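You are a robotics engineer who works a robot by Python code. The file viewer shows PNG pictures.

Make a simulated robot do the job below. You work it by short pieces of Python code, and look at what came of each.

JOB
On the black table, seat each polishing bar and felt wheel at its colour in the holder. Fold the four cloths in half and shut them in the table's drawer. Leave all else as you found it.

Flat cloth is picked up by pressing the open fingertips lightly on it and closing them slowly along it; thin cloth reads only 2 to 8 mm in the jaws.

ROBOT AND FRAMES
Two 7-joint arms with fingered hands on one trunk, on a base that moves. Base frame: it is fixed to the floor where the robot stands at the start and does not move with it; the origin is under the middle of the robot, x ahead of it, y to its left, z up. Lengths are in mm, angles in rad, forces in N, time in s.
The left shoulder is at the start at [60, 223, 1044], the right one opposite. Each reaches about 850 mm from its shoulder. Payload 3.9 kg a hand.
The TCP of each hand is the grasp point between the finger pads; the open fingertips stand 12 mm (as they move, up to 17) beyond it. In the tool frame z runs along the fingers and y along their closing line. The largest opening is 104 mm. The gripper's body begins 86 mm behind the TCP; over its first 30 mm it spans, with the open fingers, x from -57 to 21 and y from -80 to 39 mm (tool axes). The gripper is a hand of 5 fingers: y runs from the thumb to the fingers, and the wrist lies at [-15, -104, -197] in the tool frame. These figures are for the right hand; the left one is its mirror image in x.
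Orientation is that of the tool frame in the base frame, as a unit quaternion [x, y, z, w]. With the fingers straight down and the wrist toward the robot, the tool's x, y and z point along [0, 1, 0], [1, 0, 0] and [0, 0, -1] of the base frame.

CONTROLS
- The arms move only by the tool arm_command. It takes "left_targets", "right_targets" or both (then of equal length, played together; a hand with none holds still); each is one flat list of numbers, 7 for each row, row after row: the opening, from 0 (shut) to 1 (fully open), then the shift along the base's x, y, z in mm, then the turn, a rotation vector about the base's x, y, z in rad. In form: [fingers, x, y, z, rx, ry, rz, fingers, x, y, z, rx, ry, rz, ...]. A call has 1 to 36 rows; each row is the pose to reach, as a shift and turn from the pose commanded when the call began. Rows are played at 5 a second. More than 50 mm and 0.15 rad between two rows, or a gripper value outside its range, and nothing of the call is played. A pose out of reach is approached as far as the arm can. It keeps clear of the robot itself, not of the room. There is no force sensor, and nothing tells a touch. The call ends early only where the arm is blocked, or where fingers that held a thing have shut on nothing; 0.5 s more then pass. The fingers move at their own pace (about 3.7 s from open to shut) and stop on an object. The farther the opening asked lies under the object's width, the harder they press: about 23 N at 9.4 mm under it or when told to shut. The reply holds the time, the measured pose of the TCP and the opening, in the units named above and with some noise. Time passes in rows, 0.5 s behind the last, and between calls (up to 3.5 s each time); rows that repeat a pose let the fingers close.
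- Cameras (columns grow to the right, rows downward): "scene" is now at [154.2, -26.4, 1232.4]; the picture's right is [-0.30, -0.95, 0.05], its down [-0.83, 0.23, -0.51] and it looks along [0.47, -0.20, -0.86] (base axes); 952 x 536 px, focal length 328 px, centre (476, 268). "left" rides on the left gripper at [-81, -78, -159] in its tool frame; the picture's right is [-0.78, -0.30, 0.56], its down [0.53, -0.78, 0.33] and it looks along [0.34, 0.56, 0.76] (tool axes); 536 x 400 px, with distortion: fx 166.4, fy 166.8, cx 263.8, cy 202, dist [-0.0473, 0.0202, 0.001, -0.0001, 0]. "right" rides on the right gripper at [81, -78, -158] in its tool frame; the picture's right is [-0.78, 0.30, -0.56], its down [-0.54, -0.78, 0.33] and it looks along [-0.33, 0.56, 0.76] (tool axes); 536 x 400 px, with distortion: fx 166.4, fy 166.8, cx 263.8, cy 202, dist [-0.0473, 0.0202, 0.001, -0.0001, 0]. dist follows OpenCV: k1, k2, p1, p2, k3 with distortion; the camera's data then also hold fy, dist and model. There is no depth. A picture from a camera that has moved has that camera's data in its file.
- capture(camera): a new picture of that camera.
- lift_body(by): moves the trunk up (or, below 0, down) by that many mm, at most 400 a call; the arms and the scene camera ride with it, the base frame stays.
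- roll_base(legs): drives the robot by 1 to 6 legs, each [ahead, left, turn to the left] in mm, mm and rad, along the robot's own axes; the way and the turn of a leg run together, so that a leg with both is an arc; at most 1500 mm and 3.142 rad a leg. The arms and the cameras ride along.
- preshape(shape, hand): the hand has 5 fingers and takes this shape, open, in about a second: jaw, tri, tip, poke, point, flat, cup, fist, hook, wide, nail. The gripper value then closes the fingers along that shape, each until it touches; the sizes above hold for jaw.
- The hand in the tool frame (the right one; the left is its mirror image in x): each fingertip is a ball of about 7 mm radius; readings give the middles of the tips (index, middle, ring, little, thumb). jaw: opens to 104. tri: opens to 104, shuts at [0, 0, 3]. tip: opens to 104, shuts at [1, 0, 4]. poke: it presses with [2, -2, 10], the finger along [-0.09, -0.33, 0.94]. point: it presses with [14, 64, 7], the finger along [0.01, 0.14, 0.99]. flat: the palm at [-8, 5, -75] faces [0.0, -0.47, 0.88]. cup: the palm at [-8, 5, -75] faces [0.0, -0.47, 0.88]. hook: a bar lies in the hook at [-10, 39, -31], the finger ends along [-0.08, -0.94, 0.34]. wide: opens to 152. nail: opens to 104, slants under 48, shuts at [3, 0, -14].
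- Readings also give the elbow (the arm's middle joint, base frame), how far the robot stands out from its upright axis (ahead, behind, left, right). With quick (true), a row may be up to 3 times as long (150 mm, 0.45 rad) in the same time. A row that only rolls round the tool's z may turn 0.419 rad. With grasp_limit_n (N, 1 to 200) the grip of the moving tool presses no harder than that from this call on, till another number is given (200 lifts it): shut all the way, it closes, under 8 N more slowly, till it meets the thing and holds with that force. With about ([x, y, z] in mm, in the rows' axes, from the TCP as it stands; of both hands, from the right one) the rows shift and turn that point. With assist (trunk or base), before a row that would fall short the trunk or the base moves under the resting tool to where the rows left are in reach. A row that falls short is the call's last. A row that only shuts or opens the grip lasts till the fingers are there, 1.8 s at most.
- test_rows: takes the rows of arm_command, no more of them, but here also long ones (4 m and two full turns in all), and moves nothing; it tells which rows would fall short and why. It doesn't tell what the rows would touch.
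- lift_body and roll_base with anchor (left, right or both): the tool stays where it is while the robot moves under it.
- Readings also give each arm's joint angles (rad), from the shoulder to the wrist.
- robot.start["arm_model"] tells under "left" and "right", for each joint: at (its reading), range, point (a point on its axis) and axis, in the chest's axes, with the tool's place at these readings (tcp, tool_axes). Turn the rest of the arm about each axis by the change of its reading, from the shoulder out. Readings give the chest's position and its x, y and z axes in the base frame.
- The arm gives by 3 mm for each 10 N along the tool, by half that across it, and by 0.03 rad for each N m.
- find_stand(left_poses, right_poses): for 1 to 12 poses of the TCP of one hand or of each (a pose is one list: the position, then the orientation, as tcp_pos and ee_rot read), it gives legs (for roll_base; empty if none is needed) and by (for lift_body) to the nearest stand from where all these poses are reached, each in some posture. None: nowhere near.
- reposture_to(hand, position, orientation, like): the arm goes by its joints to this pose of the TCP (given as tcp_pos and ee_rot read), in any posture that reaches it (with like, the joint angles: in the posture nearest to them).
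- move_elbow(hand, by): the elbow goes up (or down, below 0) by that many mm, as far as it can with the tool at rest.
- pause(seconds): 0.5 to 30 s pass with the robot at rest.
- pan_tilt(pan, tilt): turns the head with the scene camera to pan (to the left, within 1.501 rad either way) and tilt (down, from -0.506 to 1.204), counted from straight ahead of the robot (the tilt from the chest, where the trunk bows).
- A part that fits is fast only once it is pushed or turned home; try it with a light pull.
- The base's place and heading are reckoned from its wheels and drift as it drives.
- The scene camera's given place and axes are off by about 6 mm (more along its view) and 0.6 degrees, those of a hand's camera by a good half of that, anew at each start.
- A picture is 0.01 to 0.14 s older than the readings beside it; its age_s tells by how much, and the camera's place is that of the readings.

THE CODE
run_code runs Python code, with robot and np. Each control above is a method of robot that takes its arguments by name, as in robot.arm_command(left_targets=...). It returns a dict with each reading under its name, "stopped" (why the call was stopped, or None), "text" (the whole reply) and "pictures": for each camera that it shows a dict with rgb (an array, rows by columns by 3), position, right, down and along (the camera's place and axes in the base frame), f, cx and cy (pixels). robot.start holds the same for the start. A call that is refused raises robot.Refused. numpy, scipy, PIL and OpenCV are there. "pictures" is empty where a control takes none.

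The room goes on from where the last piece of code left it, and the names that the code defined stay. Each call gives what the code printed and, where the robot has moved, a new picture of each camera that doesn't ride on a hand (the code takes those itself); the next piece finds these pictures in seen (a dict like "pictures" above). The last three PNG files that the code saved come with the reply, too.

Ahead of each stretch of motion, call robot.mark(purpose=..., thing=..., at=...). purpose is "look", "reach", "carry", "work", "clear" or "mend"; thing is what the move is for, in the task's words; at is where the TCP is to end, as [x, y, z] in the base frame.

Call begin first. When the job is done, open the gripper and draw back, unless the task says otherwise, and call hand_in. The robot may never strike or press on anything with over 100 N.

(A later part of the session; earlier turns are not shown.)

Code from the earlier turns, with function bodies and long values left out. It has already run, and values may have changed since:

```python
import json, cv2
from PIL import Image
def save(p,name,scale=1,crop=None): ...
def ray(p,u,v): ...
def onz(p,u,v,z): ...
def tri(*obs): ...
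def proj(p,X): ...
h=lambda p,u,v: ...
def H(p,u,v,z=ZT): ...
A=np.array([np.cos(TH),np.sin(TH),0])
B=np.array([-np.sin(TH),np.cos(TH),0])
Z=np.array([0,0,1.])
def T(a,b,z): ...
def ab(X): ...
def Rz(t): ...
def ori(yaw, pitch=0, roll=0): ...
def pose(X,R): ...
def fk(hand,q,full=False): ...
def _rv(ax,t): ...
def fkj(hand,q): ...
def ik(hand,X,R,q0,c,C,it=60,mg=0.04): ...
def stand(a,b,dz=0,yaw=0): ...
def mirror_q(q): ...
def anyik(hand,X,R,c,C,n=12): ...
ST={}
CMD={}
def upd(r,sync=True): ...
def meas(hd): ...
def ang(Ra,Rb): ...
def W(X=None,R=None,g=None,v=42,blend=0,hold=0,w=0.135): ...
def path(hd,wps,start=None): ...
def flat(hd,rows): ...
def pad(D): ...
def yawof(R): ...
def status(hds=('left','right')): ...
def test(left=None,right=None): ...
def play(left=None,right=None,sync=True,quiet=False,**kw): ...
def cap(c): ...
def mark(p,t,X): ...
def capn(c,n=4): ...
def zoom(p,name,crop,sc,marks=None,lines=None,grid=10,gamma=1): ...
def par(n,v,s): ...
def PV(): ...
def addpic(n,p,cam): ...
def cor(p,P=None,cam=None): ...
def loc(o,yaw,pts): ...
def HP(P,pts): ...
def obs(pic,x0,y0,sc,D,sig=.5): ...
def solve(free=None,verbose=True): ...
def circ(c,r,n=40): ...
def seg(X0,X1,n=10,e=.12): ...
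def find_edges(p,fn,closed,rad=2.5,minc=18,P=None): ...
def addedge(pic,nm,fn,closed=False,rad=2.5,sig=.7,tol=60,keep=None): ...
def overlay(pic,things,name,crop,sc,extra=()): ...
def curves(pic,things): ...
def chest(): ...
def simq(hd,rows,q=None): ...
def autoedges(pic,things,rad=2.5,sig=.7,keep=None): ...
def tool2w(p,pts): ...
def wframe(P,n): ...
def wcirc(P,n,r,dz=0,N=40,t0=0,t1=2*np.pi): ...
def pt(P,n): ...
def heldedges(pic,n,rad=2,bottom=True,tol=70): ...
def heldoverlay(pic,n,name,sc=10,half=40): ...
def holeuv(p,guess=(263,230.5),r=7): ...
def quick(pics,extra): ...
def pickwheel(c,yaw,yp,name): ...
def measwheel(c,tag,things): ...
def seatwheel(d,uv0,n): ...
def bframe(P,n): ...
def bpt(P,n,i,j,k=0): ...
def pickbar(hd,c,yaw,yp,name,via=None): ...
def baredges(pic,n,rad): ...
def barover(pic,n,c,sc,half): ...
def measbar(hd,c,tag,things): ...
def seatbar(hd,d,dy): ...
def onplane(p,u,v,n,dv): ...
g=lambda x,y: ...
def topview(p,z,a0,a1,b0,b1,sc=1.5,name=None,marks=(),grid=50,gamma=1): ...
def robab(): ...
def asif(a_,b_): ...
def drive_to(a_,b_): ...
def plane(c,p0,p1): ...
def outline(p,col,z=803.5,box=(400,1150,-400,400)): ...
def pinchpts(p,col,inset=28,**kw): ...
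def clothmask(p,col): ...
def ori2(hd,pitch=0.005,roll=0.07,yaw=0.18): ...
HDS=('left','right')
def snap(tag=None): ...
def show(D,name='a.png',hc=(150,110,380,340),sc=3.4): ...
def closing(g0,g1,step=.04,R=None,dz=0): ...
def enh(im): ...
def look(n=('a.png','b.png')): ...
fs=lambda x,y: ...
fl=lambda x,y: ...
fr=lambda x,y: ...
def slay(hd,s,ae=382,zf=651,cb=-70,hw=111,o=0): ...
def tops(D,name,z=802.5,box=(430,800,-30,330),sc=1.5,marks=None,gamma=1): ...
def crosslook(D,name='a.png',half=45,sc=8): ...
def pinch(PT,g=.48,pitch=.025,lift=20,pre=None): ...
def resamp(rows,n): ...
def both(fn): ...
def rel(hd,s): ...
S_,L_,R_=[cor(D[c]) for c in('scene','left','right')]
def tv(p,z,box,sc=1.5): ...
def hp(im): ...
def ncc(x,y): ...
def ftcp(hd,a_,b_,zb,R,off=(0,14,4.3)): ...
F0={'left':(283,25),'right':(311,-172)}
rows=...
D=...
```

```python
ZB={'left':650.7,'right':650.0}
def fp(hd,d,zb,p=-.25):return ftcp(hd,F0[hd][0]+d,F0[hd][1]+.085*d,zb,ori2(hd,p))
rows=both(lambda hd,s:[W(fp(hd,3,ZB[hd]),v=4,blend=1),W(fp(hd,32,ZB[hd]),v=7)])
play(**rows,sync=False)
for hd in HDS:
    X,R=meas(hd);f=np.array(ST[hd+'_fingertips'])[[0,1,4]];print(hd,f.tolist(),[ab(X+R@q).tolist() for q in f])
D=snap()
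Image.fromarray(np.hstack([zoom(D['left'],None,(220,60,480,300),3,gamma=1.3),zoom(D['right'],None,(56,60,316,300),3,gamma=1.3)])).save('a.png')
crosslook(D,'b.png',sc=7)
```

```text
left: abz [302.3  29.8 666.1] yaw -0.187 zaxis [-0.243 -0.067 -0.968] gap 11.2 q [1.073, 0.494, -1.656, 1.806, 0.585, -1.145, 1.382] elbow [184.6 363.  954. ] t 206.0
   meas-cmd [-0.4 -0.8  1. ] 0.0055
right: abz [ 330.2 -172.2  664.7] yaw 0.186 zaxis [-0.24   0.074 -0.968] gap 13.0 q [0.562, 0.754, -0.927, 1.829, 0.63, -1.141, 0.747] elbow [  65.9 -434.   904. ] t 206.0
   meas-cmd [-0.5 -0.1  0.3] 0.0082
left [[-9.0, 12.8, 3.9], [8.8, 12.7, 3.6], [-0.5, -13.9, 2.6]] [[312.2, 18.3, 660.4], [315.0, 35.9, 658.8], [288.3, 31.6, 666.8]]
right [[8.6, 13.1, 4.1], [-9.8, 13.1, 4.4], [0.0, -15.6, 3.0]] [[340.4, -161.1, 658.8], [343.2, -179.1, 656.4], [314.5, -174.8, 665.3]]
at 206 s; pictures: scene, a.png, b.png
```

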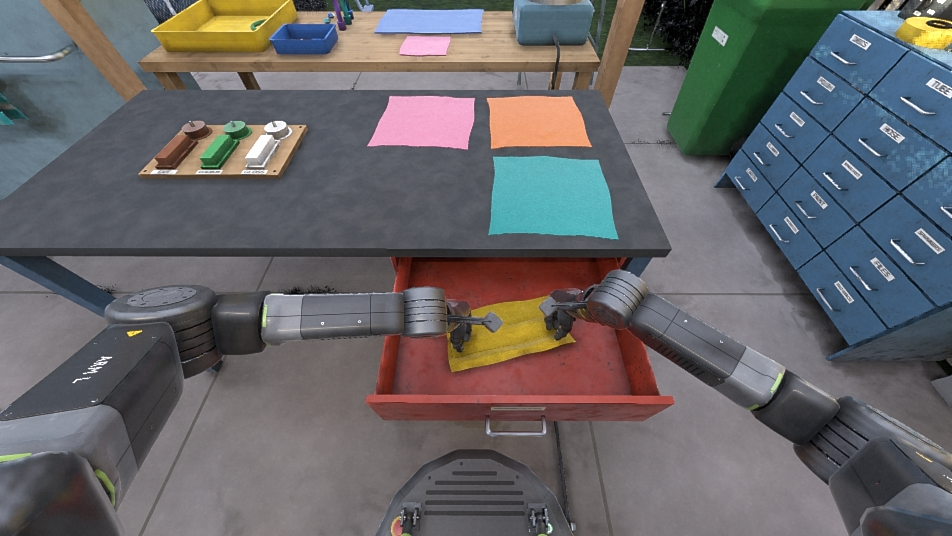

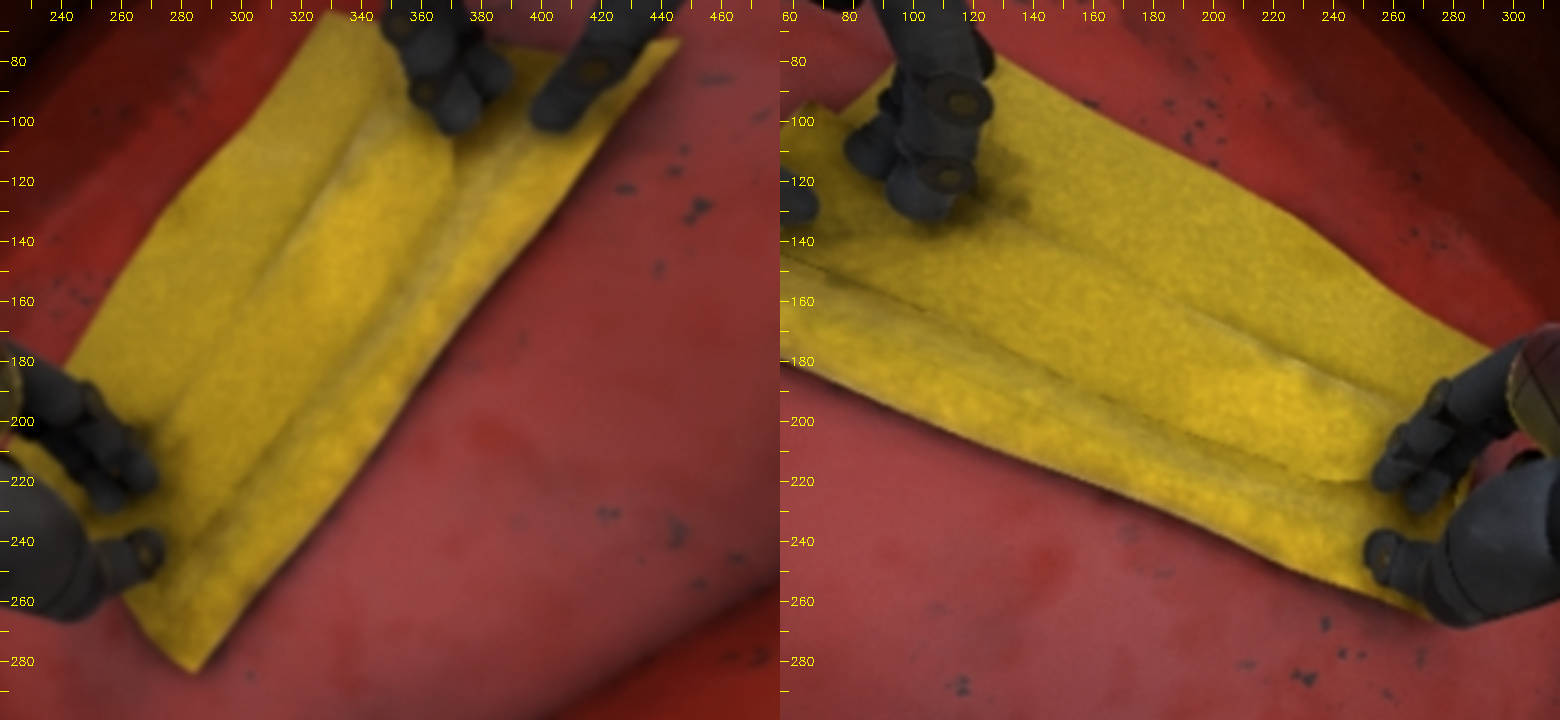

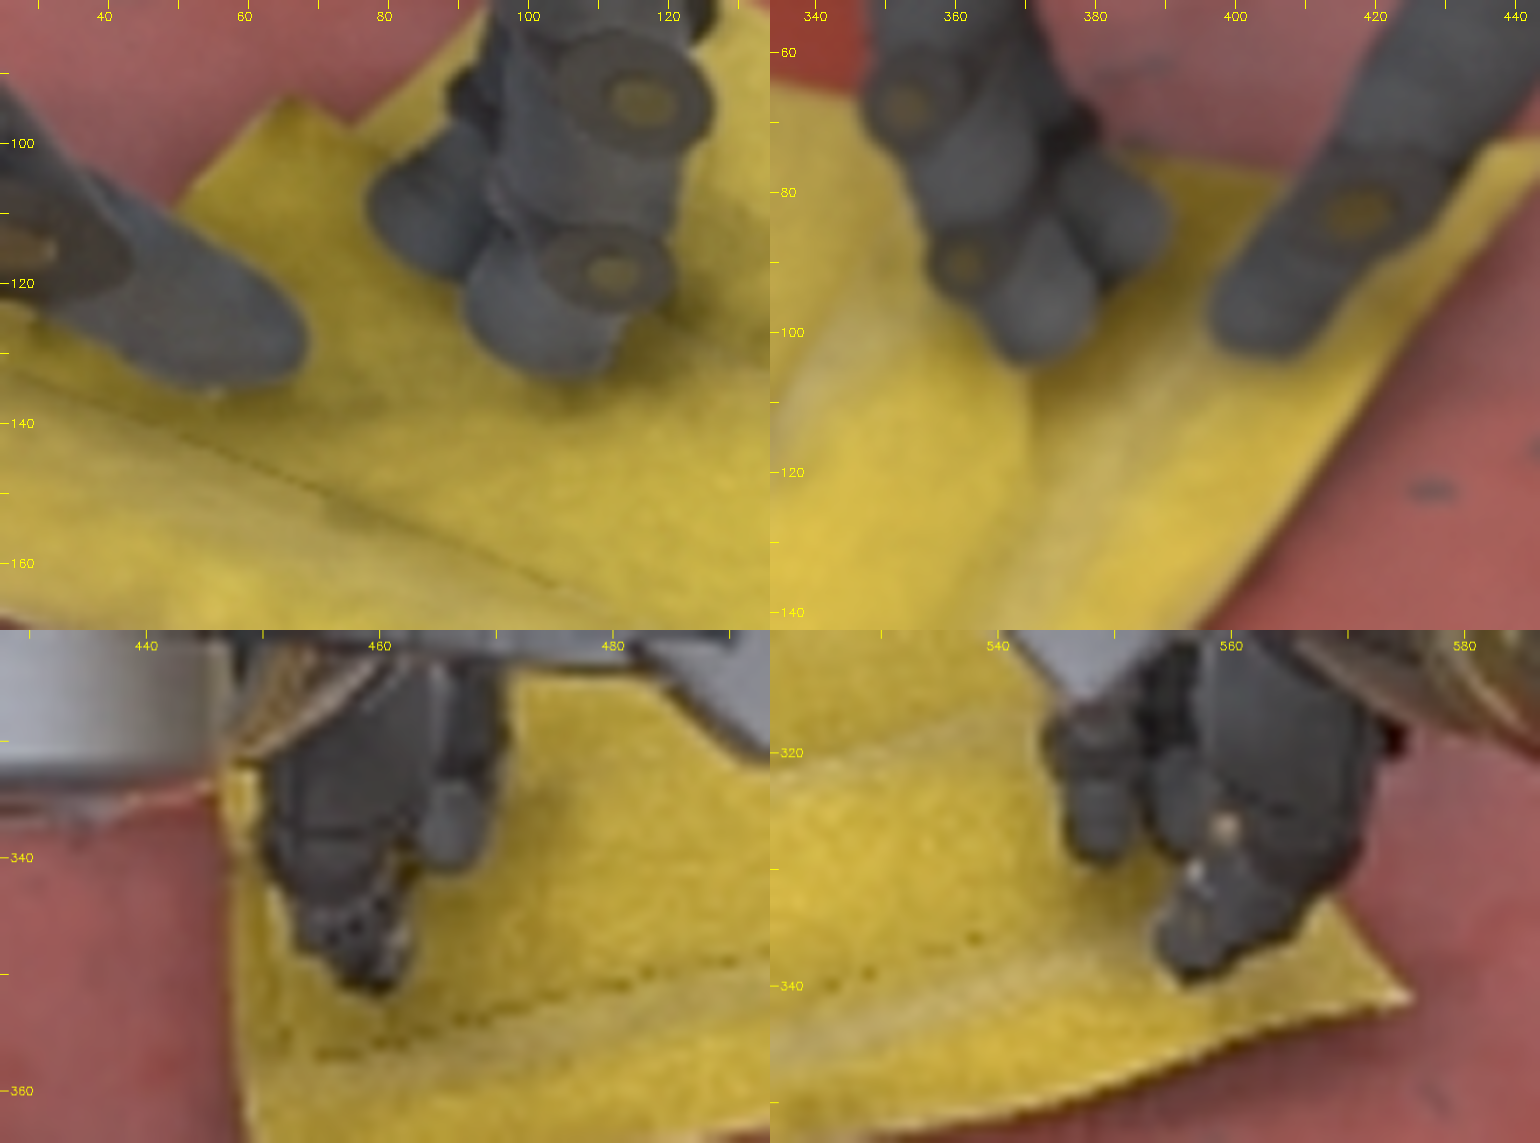

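```python
D={c:capn(c) for c in('scene','left','right')}
for c in D:D[c]['cam']=c
mk=[ab(meas(hd)[0]+meas(hd)[1]@np.array(q)) for hd in HDS for q in np.array(ST[hd+'_fingertips'])[[0,1,4]]]
Image.fromarray(np.vstack([topview(D[c],650,220,460,-250,110,2.2,marks=mk,gamma=1.2)[0] for c in('left','right')])).save('a.png')
topview(D['scene'],650,220,460,-250,110,3.3,name='b.png',marks=mk,gamma=1.2);
```

```text
at 206 s; pictures: a.png, b.png
```

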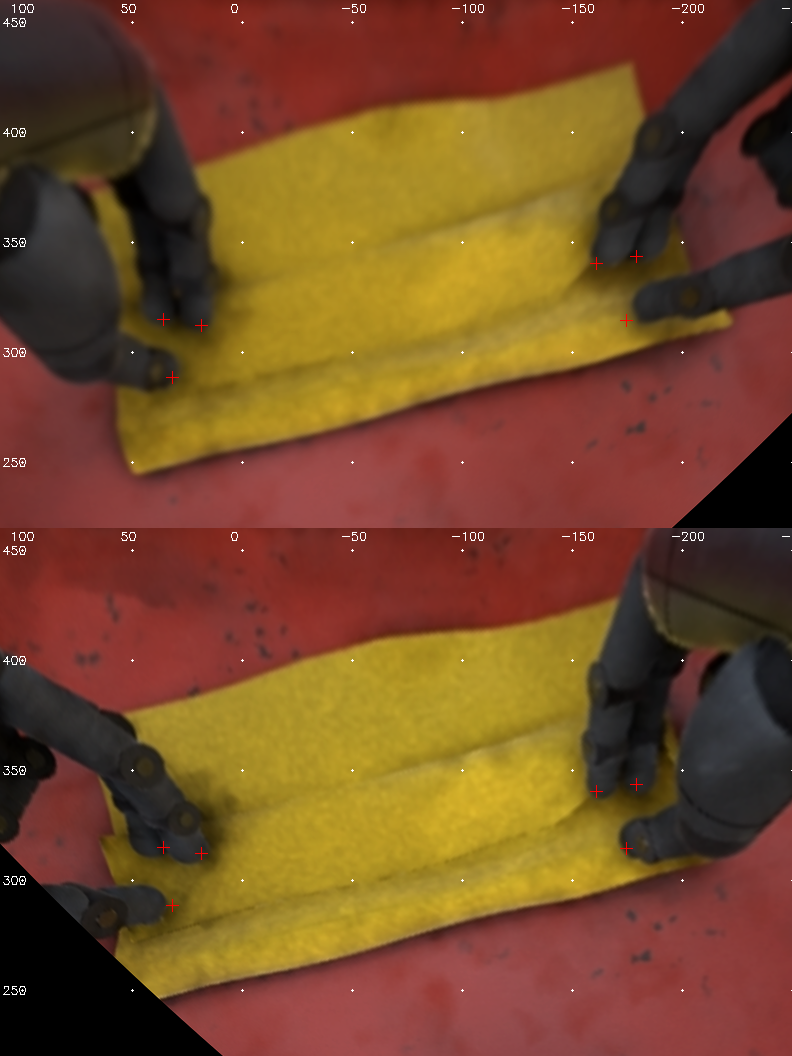

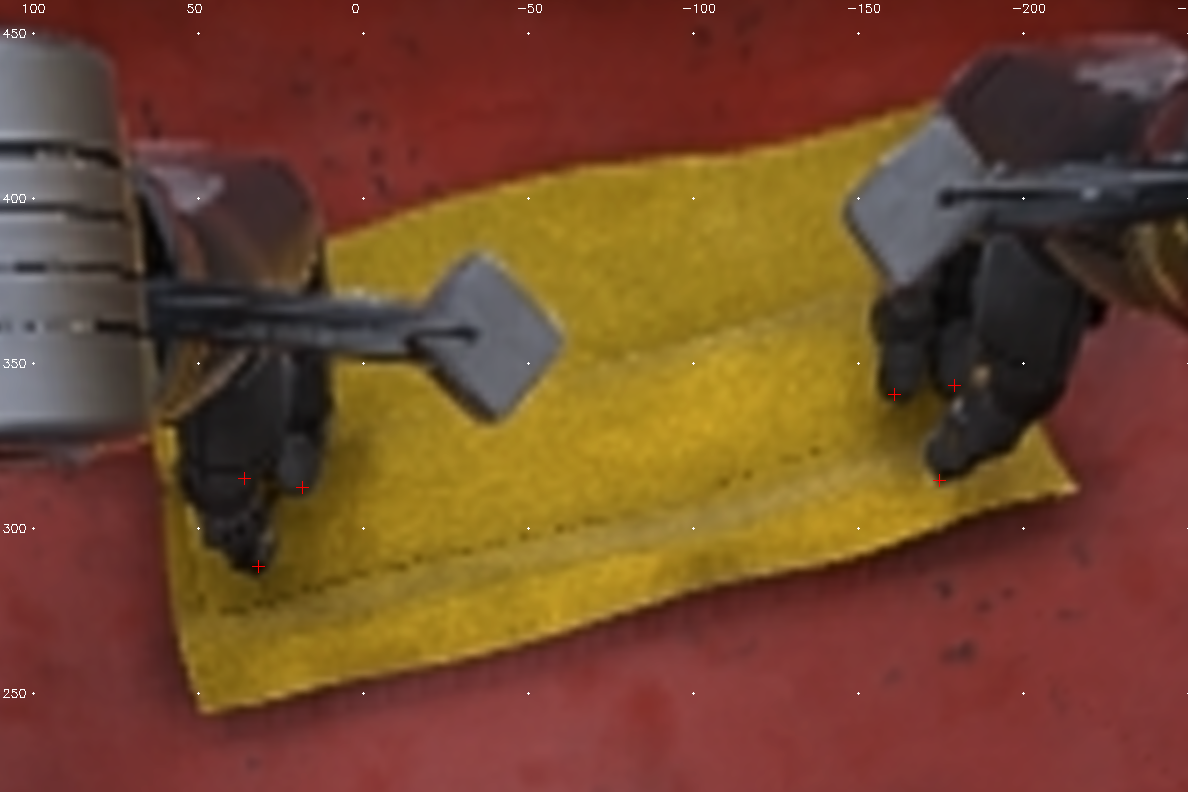

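```python
def tips(hd,pr=True):
    X,R=meas(hd);f=np.array(ST[hd+'_fingertips'])[[0,1,4]];P_=np.array([ab(X+R@q) for q in f])
    if pr:print(hd,'tool',f.tolist(),'abz',P_.tolist(),'err',ab(X-CMD[hd][0]))
    return P_
TO=np.array([0,-15.6,3.0])
hd='right';Rr=ori2(hd,.15)
def tt(a_,b_,zb,R,off=TO):return T(a_,b_,zb+7)-R@np.array(off,float)
rows={hd:path(hd,[W(tt(314,-175,650,Rr),Rr,v=6,w=.09,blend=2),W(tt(314,-175,646,Rr),v=2.5)])}
if 'every row' in test(**rows):
    play(**rows,sync=False);tips(hd)
    D=snap()
    Image.fromarray(np.hstack([zoom(D['left'],None,(320,40,460,150),6,gamma=1.1),zoom(D['right'],None,(180,170,320,280),6,gamma=1.1)])).save('a.png')
```

```text
6 rows: every row is in reach
right fingertips at the last pose, as now bent (base frame): [[310.0, -214.0, 657.0], [310.0, -231.0, 656.0], [281.0, -250.0, 712.0], [280.0, -261.0, 717.0], [282.0, -223.0, 653.0]]
right: abz [ 328.  -172.   660.1] yaw 0.184 zaxis [ 0.148  0.076 -0.986] gap 13.0 q [0.304, 0.803, -0.89, 1.967, 0.038, -0.869, 0.993] elbow [   5.  -445.9  889. ] t 207.5
   meas-cmd [-0.7  0.4  1.7] 0.0066
right tool [[8.6, 13.1, 4.1], [-9.8, 13.1, 4.4], [0.0, -15.6, 3.0]] abz [[339.7, -160.9, 658.6], [343.3, -178.9, 657.4], [313.3, -174.6, 654.6]] err [-0.7  0.4  1.7]
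at 208 s; pictures: scene, a.png
```

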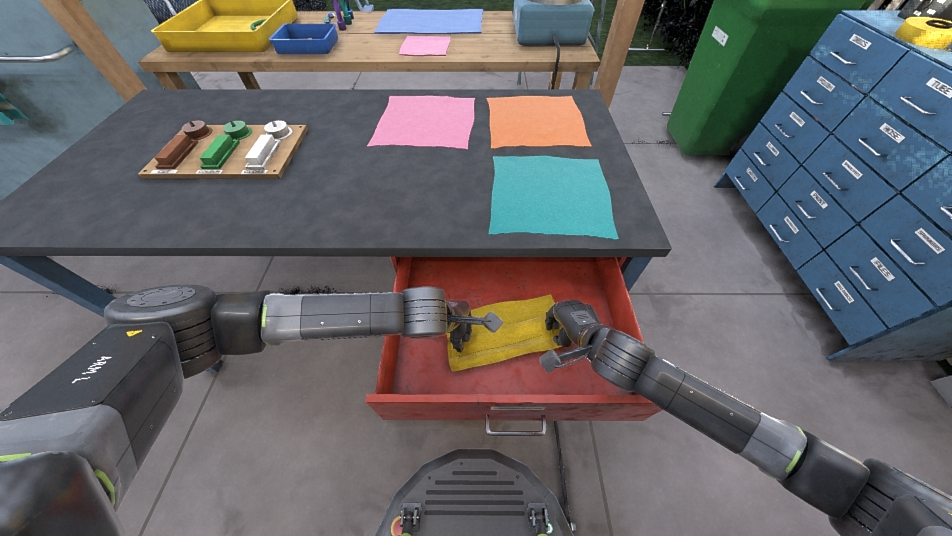

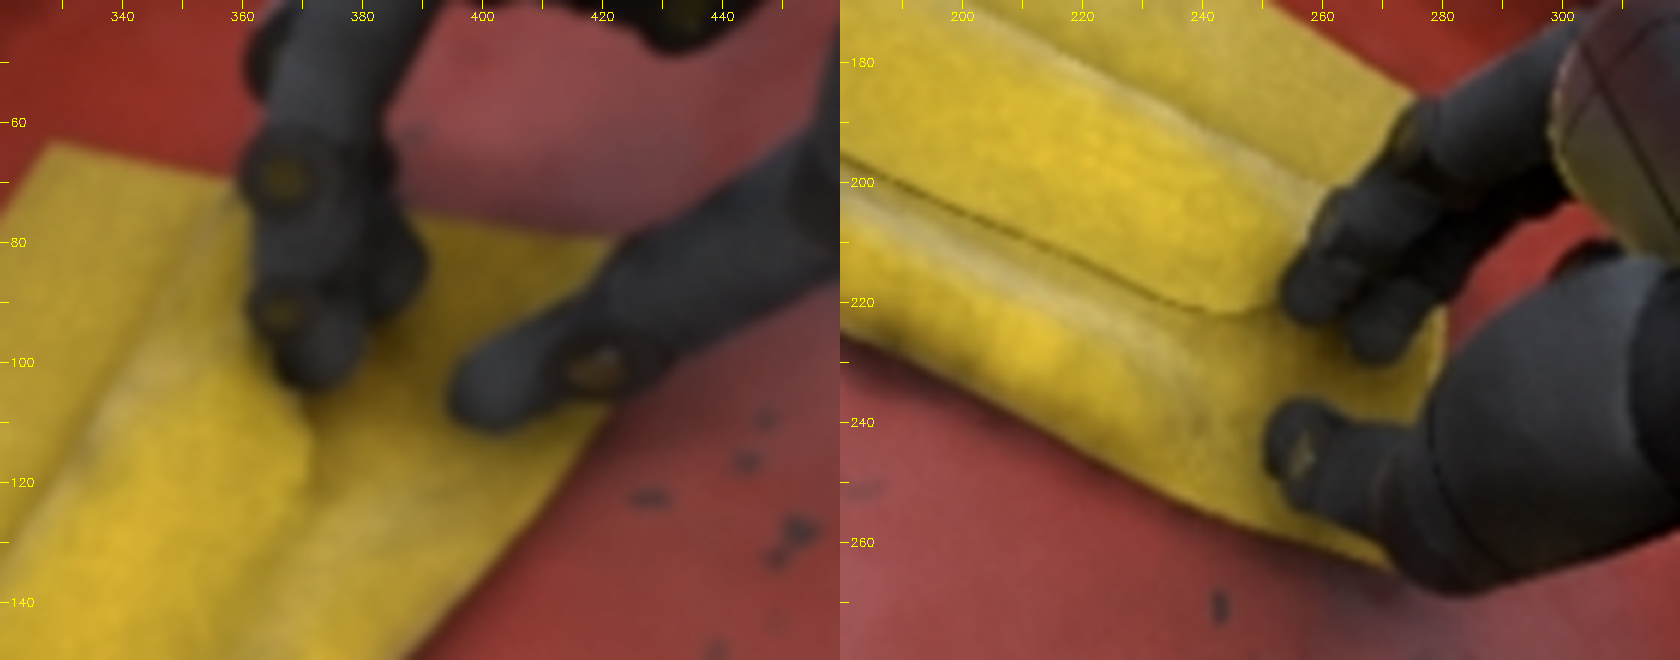

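```python
rows=[]
rows.append((tt(314,-175,644.7,Rr),Rr,.125))
gs=np.linspace(.125,.55,10)[1:]
for g in gs:
    f=(g-.125)/.425;R_k=ori2('right',.15+.1*f)
    rows.append((tt(314,-175,644.7,R_k,(0,-(8.6+52*g),3)),R_k,float(g)))
if 'every row' in test(right=rows):
    play(right=rows,sync=False);tips('right')
    D=snap()
    Image.fromarray(np.hstack([zoom(D['left'],None,(280,20,460,180),4.5,gamma=1.1),zoom(D['right'],None,(140,130,320,290),4.5,gamma=1.1)])).save('a.png')
    zoom(D['scene'],'b.png',(430,280,610,390),7);
```

```text
10 rows: every row is in reach
right fingertips at the last pose, as now bent (base frame): [[330.0, -213.0, 664.0], [331.0, -230.0, 664.0], [296.0, -249.0, 716.0], [294.0, -260.0, 721.0], [303.0, -222.0, 658.0]]
right: abz [ 348.4 -167.8  667.8] yaw 0.191 zaxis [ 0.245  0.074 -0.967] gap 60.8 q [0.286, 0.766, -0.86, 1.939, -0.079, -0.819, 1.016] elbow [   2.7 -438.1  880. ] t 210.0
   meas-cmd [-0.2  0.7  3.7] 0.0063
right tool [[8.0, 35.1, 3.0], [-9.5, 34.5, 3.4], [-0.1, -41.8, 3.3]] abz [[380.9, -153.3, 674.0], [383.9, -170.6, 673.0], [309.6, -175.3, 654.0]] err [-0.2  0.7  3.7]
at 211 s; pictures: scene, a.png, b.png
```

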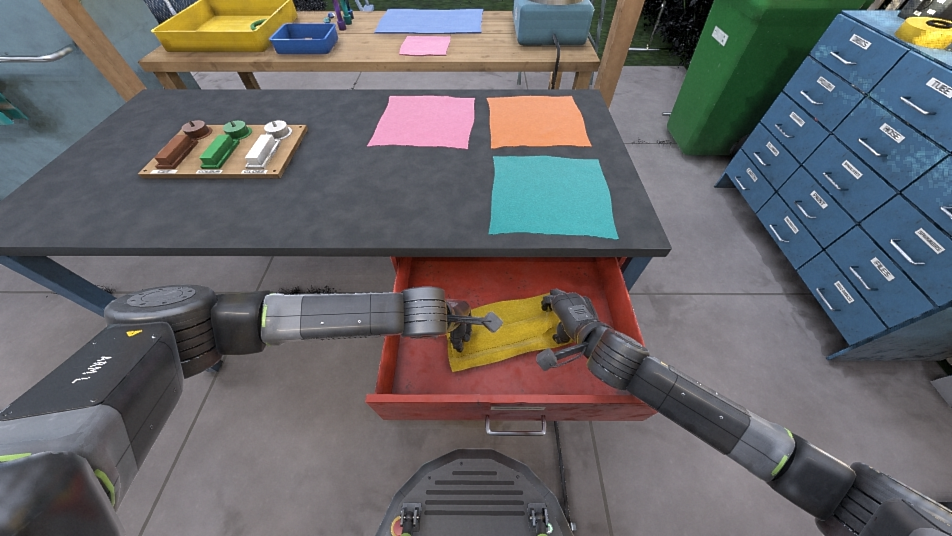

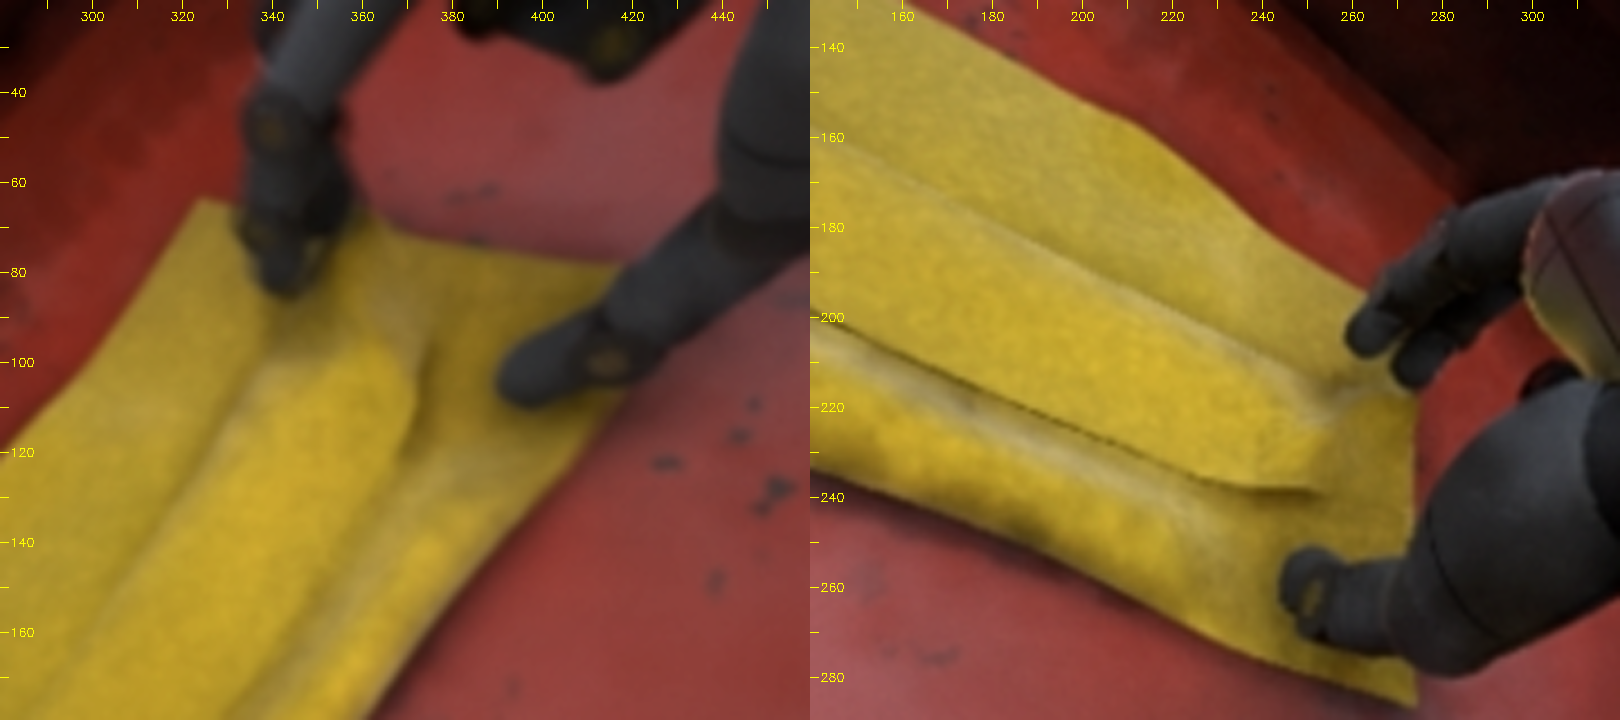

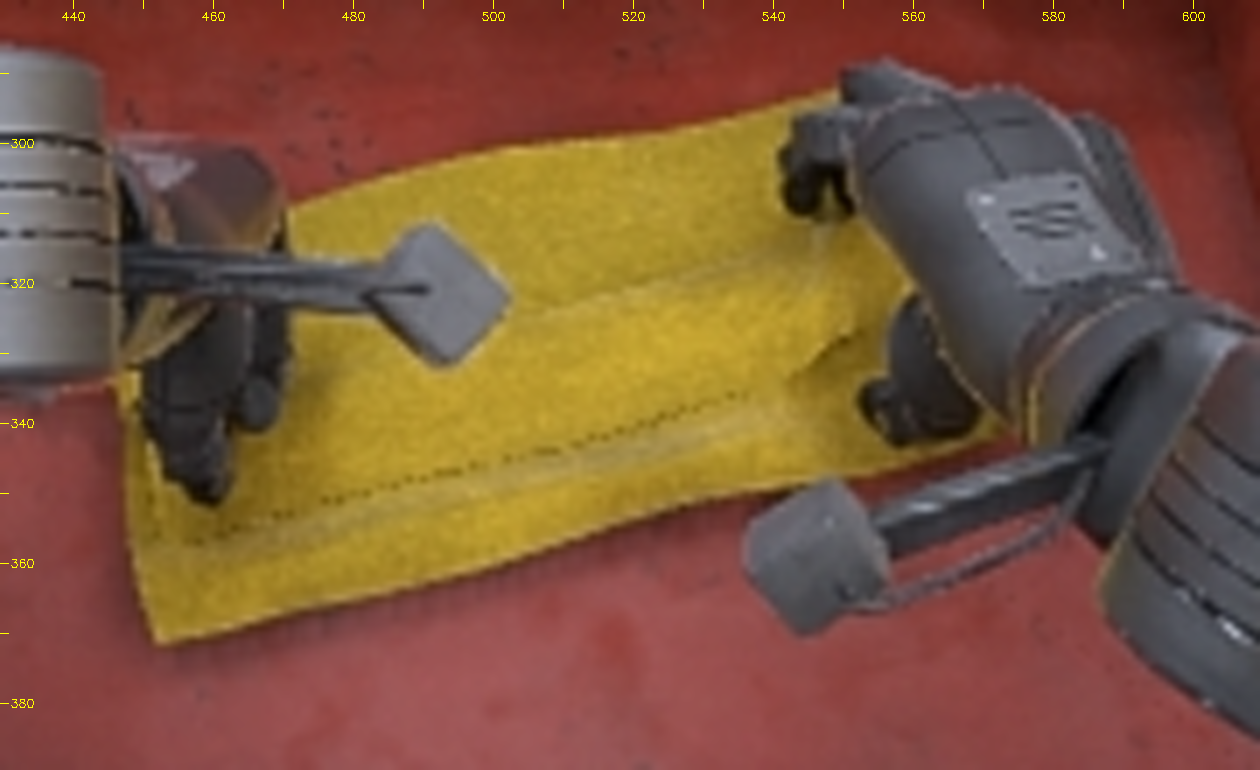

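```python
D={c:capn(c,6) for c in('scene','left','right')}
for c in D:D[c]['cam']=c
def enh(p,crop,sc):
    x0,y0,x1,y1=crop;im=p['rgb'][y0:y1,x0:x1].astype(np.float32)
    g=im[...,1];m=(im[...,1]>0.6*im[...,0])&(im[...,2]<0.62*im[...,1]);lo,hi=np.percentile(g[m],[1,99.5])
    o=np.clip((g-lo)/(hi-lo),0,1)*235+20;o=np.stack([o,o,o*0.6],-1);o[~m]=im[~m]*0.6
    q=dict(p);r=p['rgb'].copy();r[y0:y1,x0:x1]=o.astype(np.uint8);q['rgb']=r
    return zoom(q,None,crop,sc)
Image.fromarray(np.hstack([enh(D['left'],(310,45,430,145),6.5),enh(D['right'],(190,185,310,285),6.5)])).save('a.png')
Image.fromarray(np.hstack([enh(D['left'],(230,50,450,300),3.5),enh(D['right'],(40,50,290,300),3.5)])).save('b.png')
```

```text
at 211 s; pictures: a.png, b.png
```

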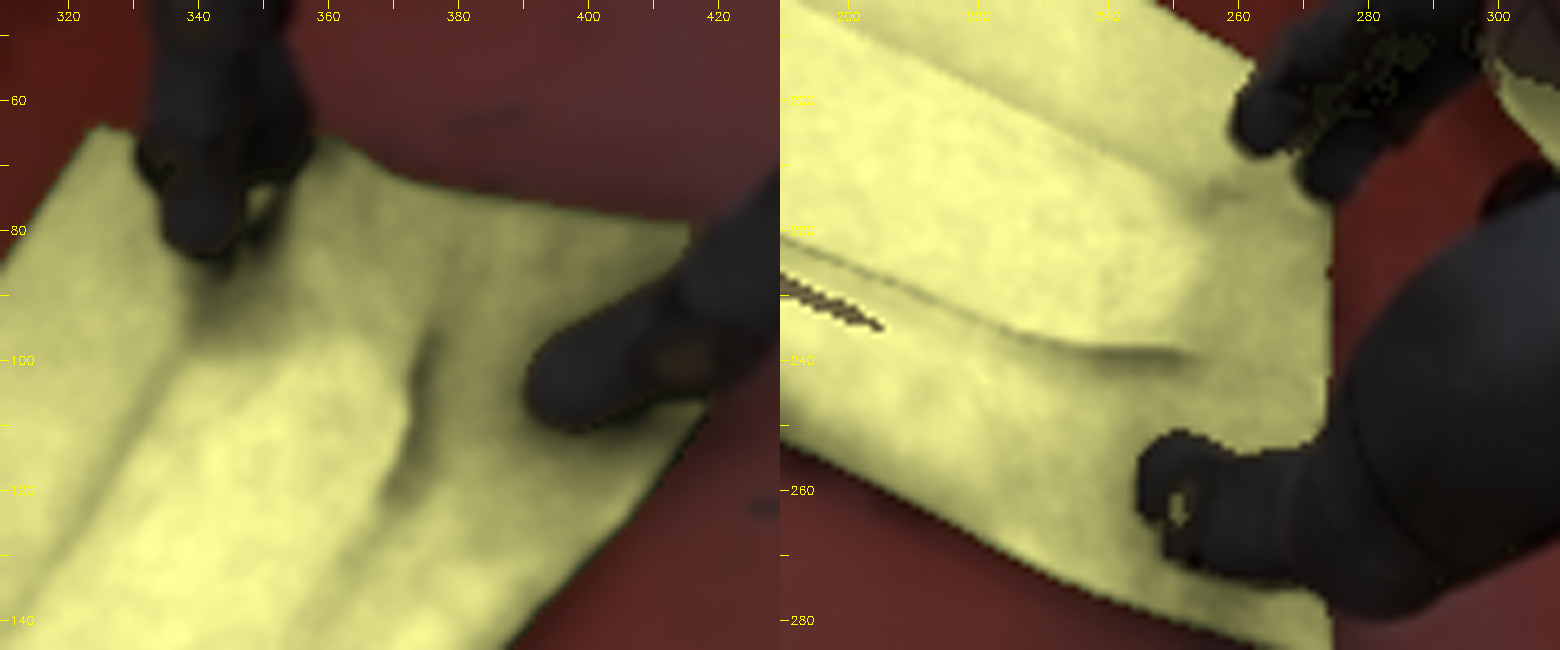

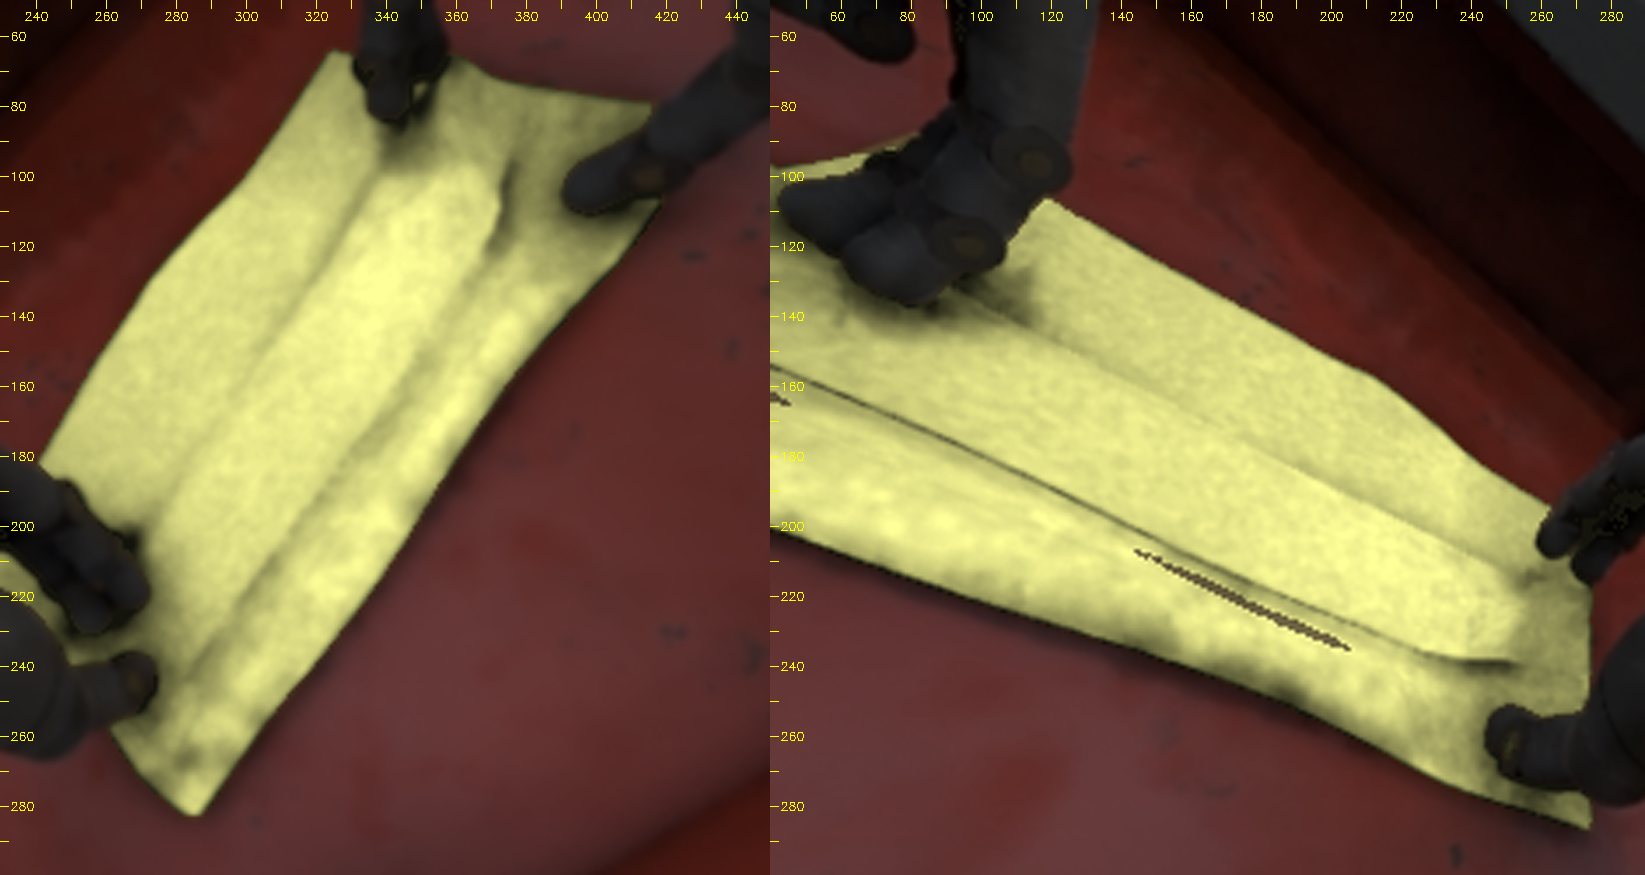

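```python
def foff(g):return (0,7+52*g*(1 if g<.3 else .98),4.2 if g<.4 else 3.3)
def fq(hd,a_,b_,zb,p,g,yaw=.18):
    R_k=ori2(hd,p,yaw=yaw);return (ftcp(hd,a_,b_,zb,R_k,foff(g)),R_k,float(g))
L0=[fq('left',318,27,656,-.24,.125),fq('left',327,28.5,657,-.22,.125),fq('left',334,30,653,-.2,.125),fq('left',335,30,649,-.2,.125),fq('left',335,30,646.5,-.2,.125),fq('left',335,30,645.0,-.2,.125)]
R0_=[fq('right',386,-161.5,667,.17,.55),fq('right',390,-161,663,.08,.55),fq('right',393,-160.5,656,0,.55),fq('right',393,-160,650,-.06,.55),fq('right',393,-160,646.5,-.08,.55),fq('right',393,-160,644.7,-.08,.55)]
N=14
for k in range(1,N+1):
    f=k/N
    L0.append(fq('left',335+90*f,30+1*f,645.0,-.2+.12*f,.125+.7*f));R0_.append(fq('right',393+46*f,-160-7.5*np.sqrt(f),644.7,-.08,.55+.37*f))
print(ab(L0[-1][0]),ab(R0_[-1][0]))
if 'every row' in test(left=L0,right=R0_):
    mark('mend','yellow cloth: slide it deeper to open it flat',L0[-1][0])
    play(left=L0,right=R0_,sync=False);tips('left');tips('right')
    D=snap()
    Image.fromarray(np.vstack([topview(D[c],648,240,540,-250,110,1.8,gamma=.9)[0] for c in('left','right')])).save('a.png')
    zoom(D['scene'],'b.png',(410,250,630,380),6);
```

```text
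[377.1  40.  658.5] [ 386.4 -177.4  658.5]
20 rows: every row is in reach
left fingertips at the last pose, as now bent (base frame): [[387.0, -34.0, 655.0], [392.0, -17.0, 654.0], [384.0, 8.0, 712.0], [387.0, 20.0, 719.0], [364.0, -16.0, 657.0]]
right fingertips at the last pose, as now bent (base frame): [[388.0, -227.0, 653.0], [387.0, -244.0, 652.0], [350.0, -266.0, 712.0], [349.0, -279.0, 718.0], [318.0, -237.0, 658.0]]
left: abz [377.   39.8 661. ] yaw -0.181 zaxis [-0.074 -0.07  -0.995] gap 89.6 q [1.08, 0.475, -1.642, 1.646, 0.447, -1.012, 1.351] elbow [188.5 357.5 955. ] t 215.1
   meas-cmd [-0.1 -0.2  2.5] 0.0059
right: abz [ 386.2 -177.   660.9] yaw 0.179 zaxis [-0.07   0.077 -0.995] gap 97.2 q [0.595, 0.724, -0.948, 1.717, 0.508, -0.967, 0.745] elbow [  75.6 -425.4  902. ] t 215.1
   meas-cmd [-0.2  0.3  2.4] 0.0116
left tool [[-9.7, 49.8, 3.8], [8.7, 55.4, 3.1], [0.1, -50.9, 3.1]] abz [[423.9, 21.0, 655.0], [432.7, 38.1, 653.9], [326.8, 48.8, 661.0]] err [-0.1 -0.2  2.5]
right tool [[8.8, 55.2, 3.9], [-9.2, 57.1, 4.3], [0.3, -56.3, 3.2]] abz [[438.6, -158.3, 654.7], [443.6, -175.6, 652.6], [330.6, -186.5, 660.9]] err [-0.2  0.3  2.4]
at 215 s; pictures: scene, a.png, b.png
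```

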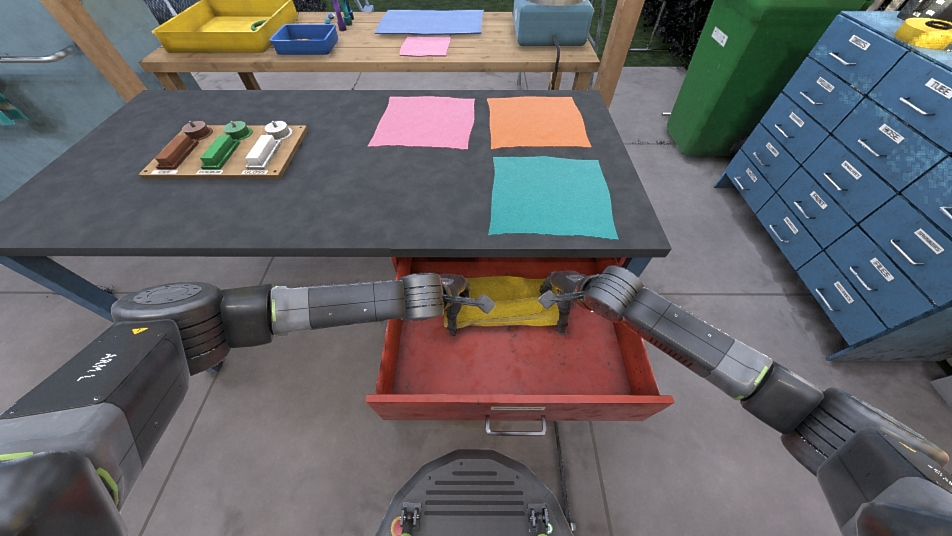

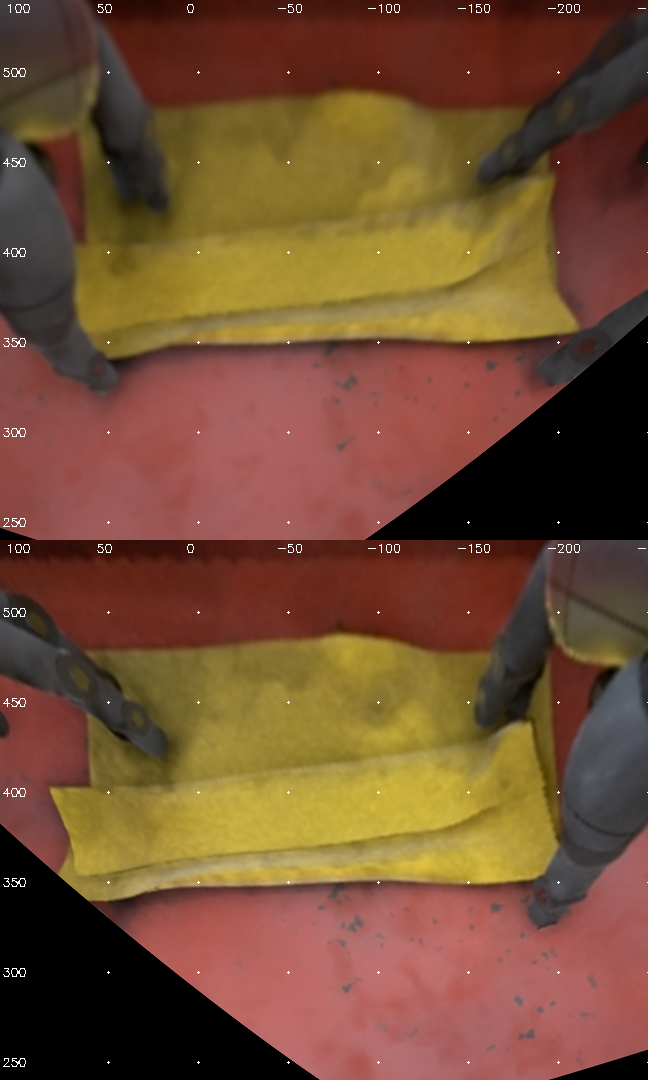

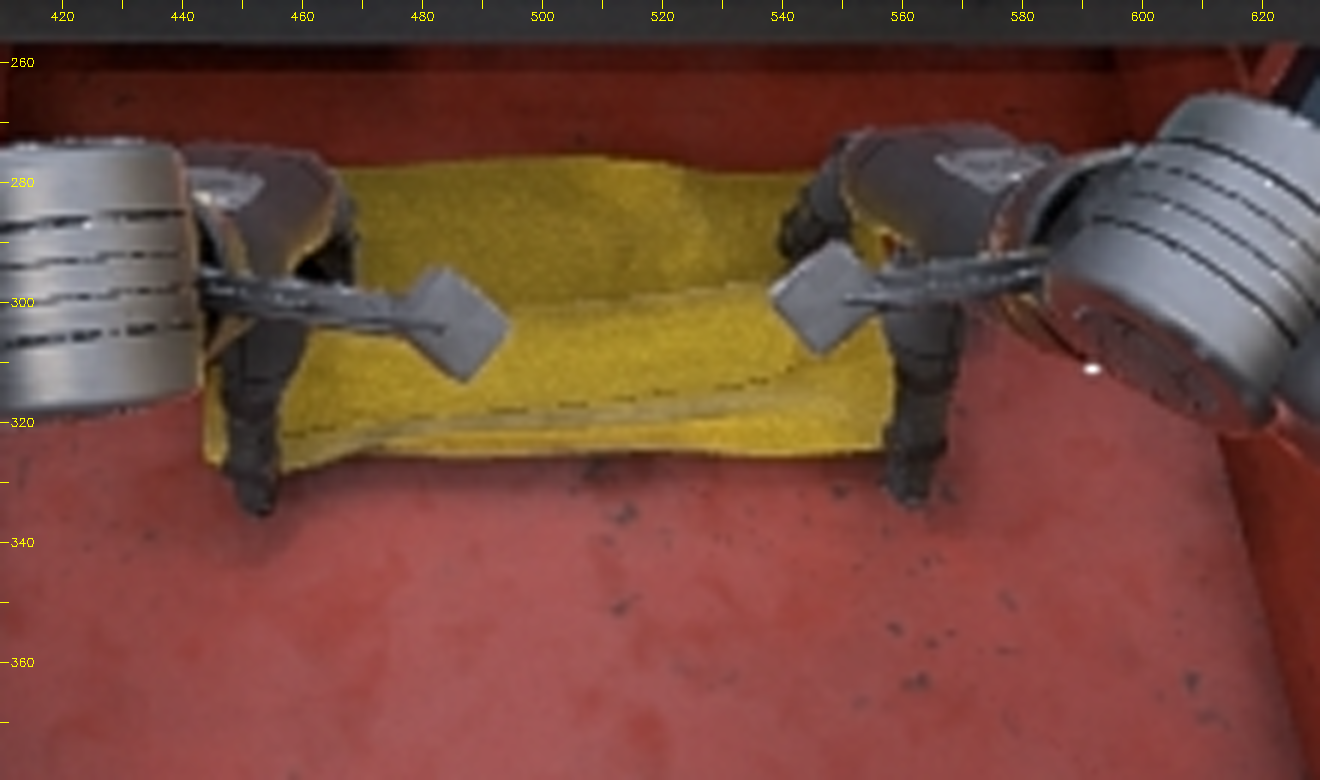

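```python
L0=[fq('left',428,30,654,-.08,.80),fq('left',414,35,661,-.1,.75),fq('left',398,39,661,-.12,.70),fq('left',388,41,656,-.14,.65),fq('left',385,41,650,-.15,.60),fq('left',384,41,646.2,-.15,.55)]
R0_=[fq('right',443,-166,657,-.08,.87),fq('right',434,-160,667,-.09,.82),fq('right',420,-153,666,-.11,.77),fq('right',411,-150,657,-.13,.72),fq('right',409,-150,650,-.15,.67),fq('right',408,-150,645.4,-.15,.62)]
N=7
for k in range(1,N+1):
    f=k/N
    L0.append(fq('left',384-70*f,41,646.2-.7*f,-.15-.1*f,.55-.35*f));R0_.append(fq('right',408-88*f,-150-2*f,645.4-.7*f,-.15-.1*f,.62-.35*f))
if 'every row' in test(left=L0,right=R0_):
    mark('mend','yellow cloth: draw it open flat',T(226,43,660))
    play(left=L0,right=R0_,sync=False);tips('left');tips('right')
    D=snap()
    Image.fromarray(np.vstack([topview(D[c],648,220,520,-250,110,1.8,gamma=.9)[0] for c in('left','right')])).save('a.png')
    zoom(D['scene'],'b.png',(410,250,630,380),6);
```

```text
13 rows: every row is in reach
left fingertips at the last pose, as now bent (base frame): [[343.0, -29.0, 647.0], [353.0, -13.0, 645.0], [316.0, 24.0, 714.0], [320.0, 35.0, 719.0], [253.0, 13.0, 670.0]]
right fingertips at the last pose, as now bent (base frame): [[324.0, -191.0, 645.0], [326.0, -209.0, 643.0], [277.0, -233.0, 713.0], [278.0, -246.0, 719.0], [216.0, -203.0, 671.0]]
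left: abz [297.2  44.  661.7] yaw -0.186 zaxis [-0.244 -0.071 -0.967] gap 18.0 q [1.051, 0.538, -1.649, 1.833, 0.564, -1.131, 1.374] elbow [175.3 376.7 952. ] t 218.2
   meas-cmd [-1.2 -0.4  1.1] 0.0032
right: abz [ 300.6 -155.1  661.9] yaw 0.183 zaxis [-0.238  0.077 -0.968] gap 29.5 q [0.534, 0.768, -0.983, 1.92, 0.555, -1.157, 0.855] elbow [  58.3 -437.3  902. ] t 218.2
   meas-cmd [-0.3  1.   1.3] 0.0119
left tool [[-7.5, 9.1, 2.4], [9.5, 11.6, 2.2], [-0.8, -7.4, 0.2]] abz [[304.1, 34.9, 658.1], [309.2, 51.1, 655.9], [289.9, 44.6, 663.3]] err [-1.2 -0.4  1.1]
right tool [[7.8, 20.1, 3.6], [-9.5, 18.7, 2.8], [1.0, -21.5, 2.2]] abz [[317.8, -143.6, 654.9], [319.3, -160.9, 654.0], [279.3, -157.7, 664.6]] err [-0.3  1.   1.3]
at 220 s; pictures: scene, a.png, b.png
```

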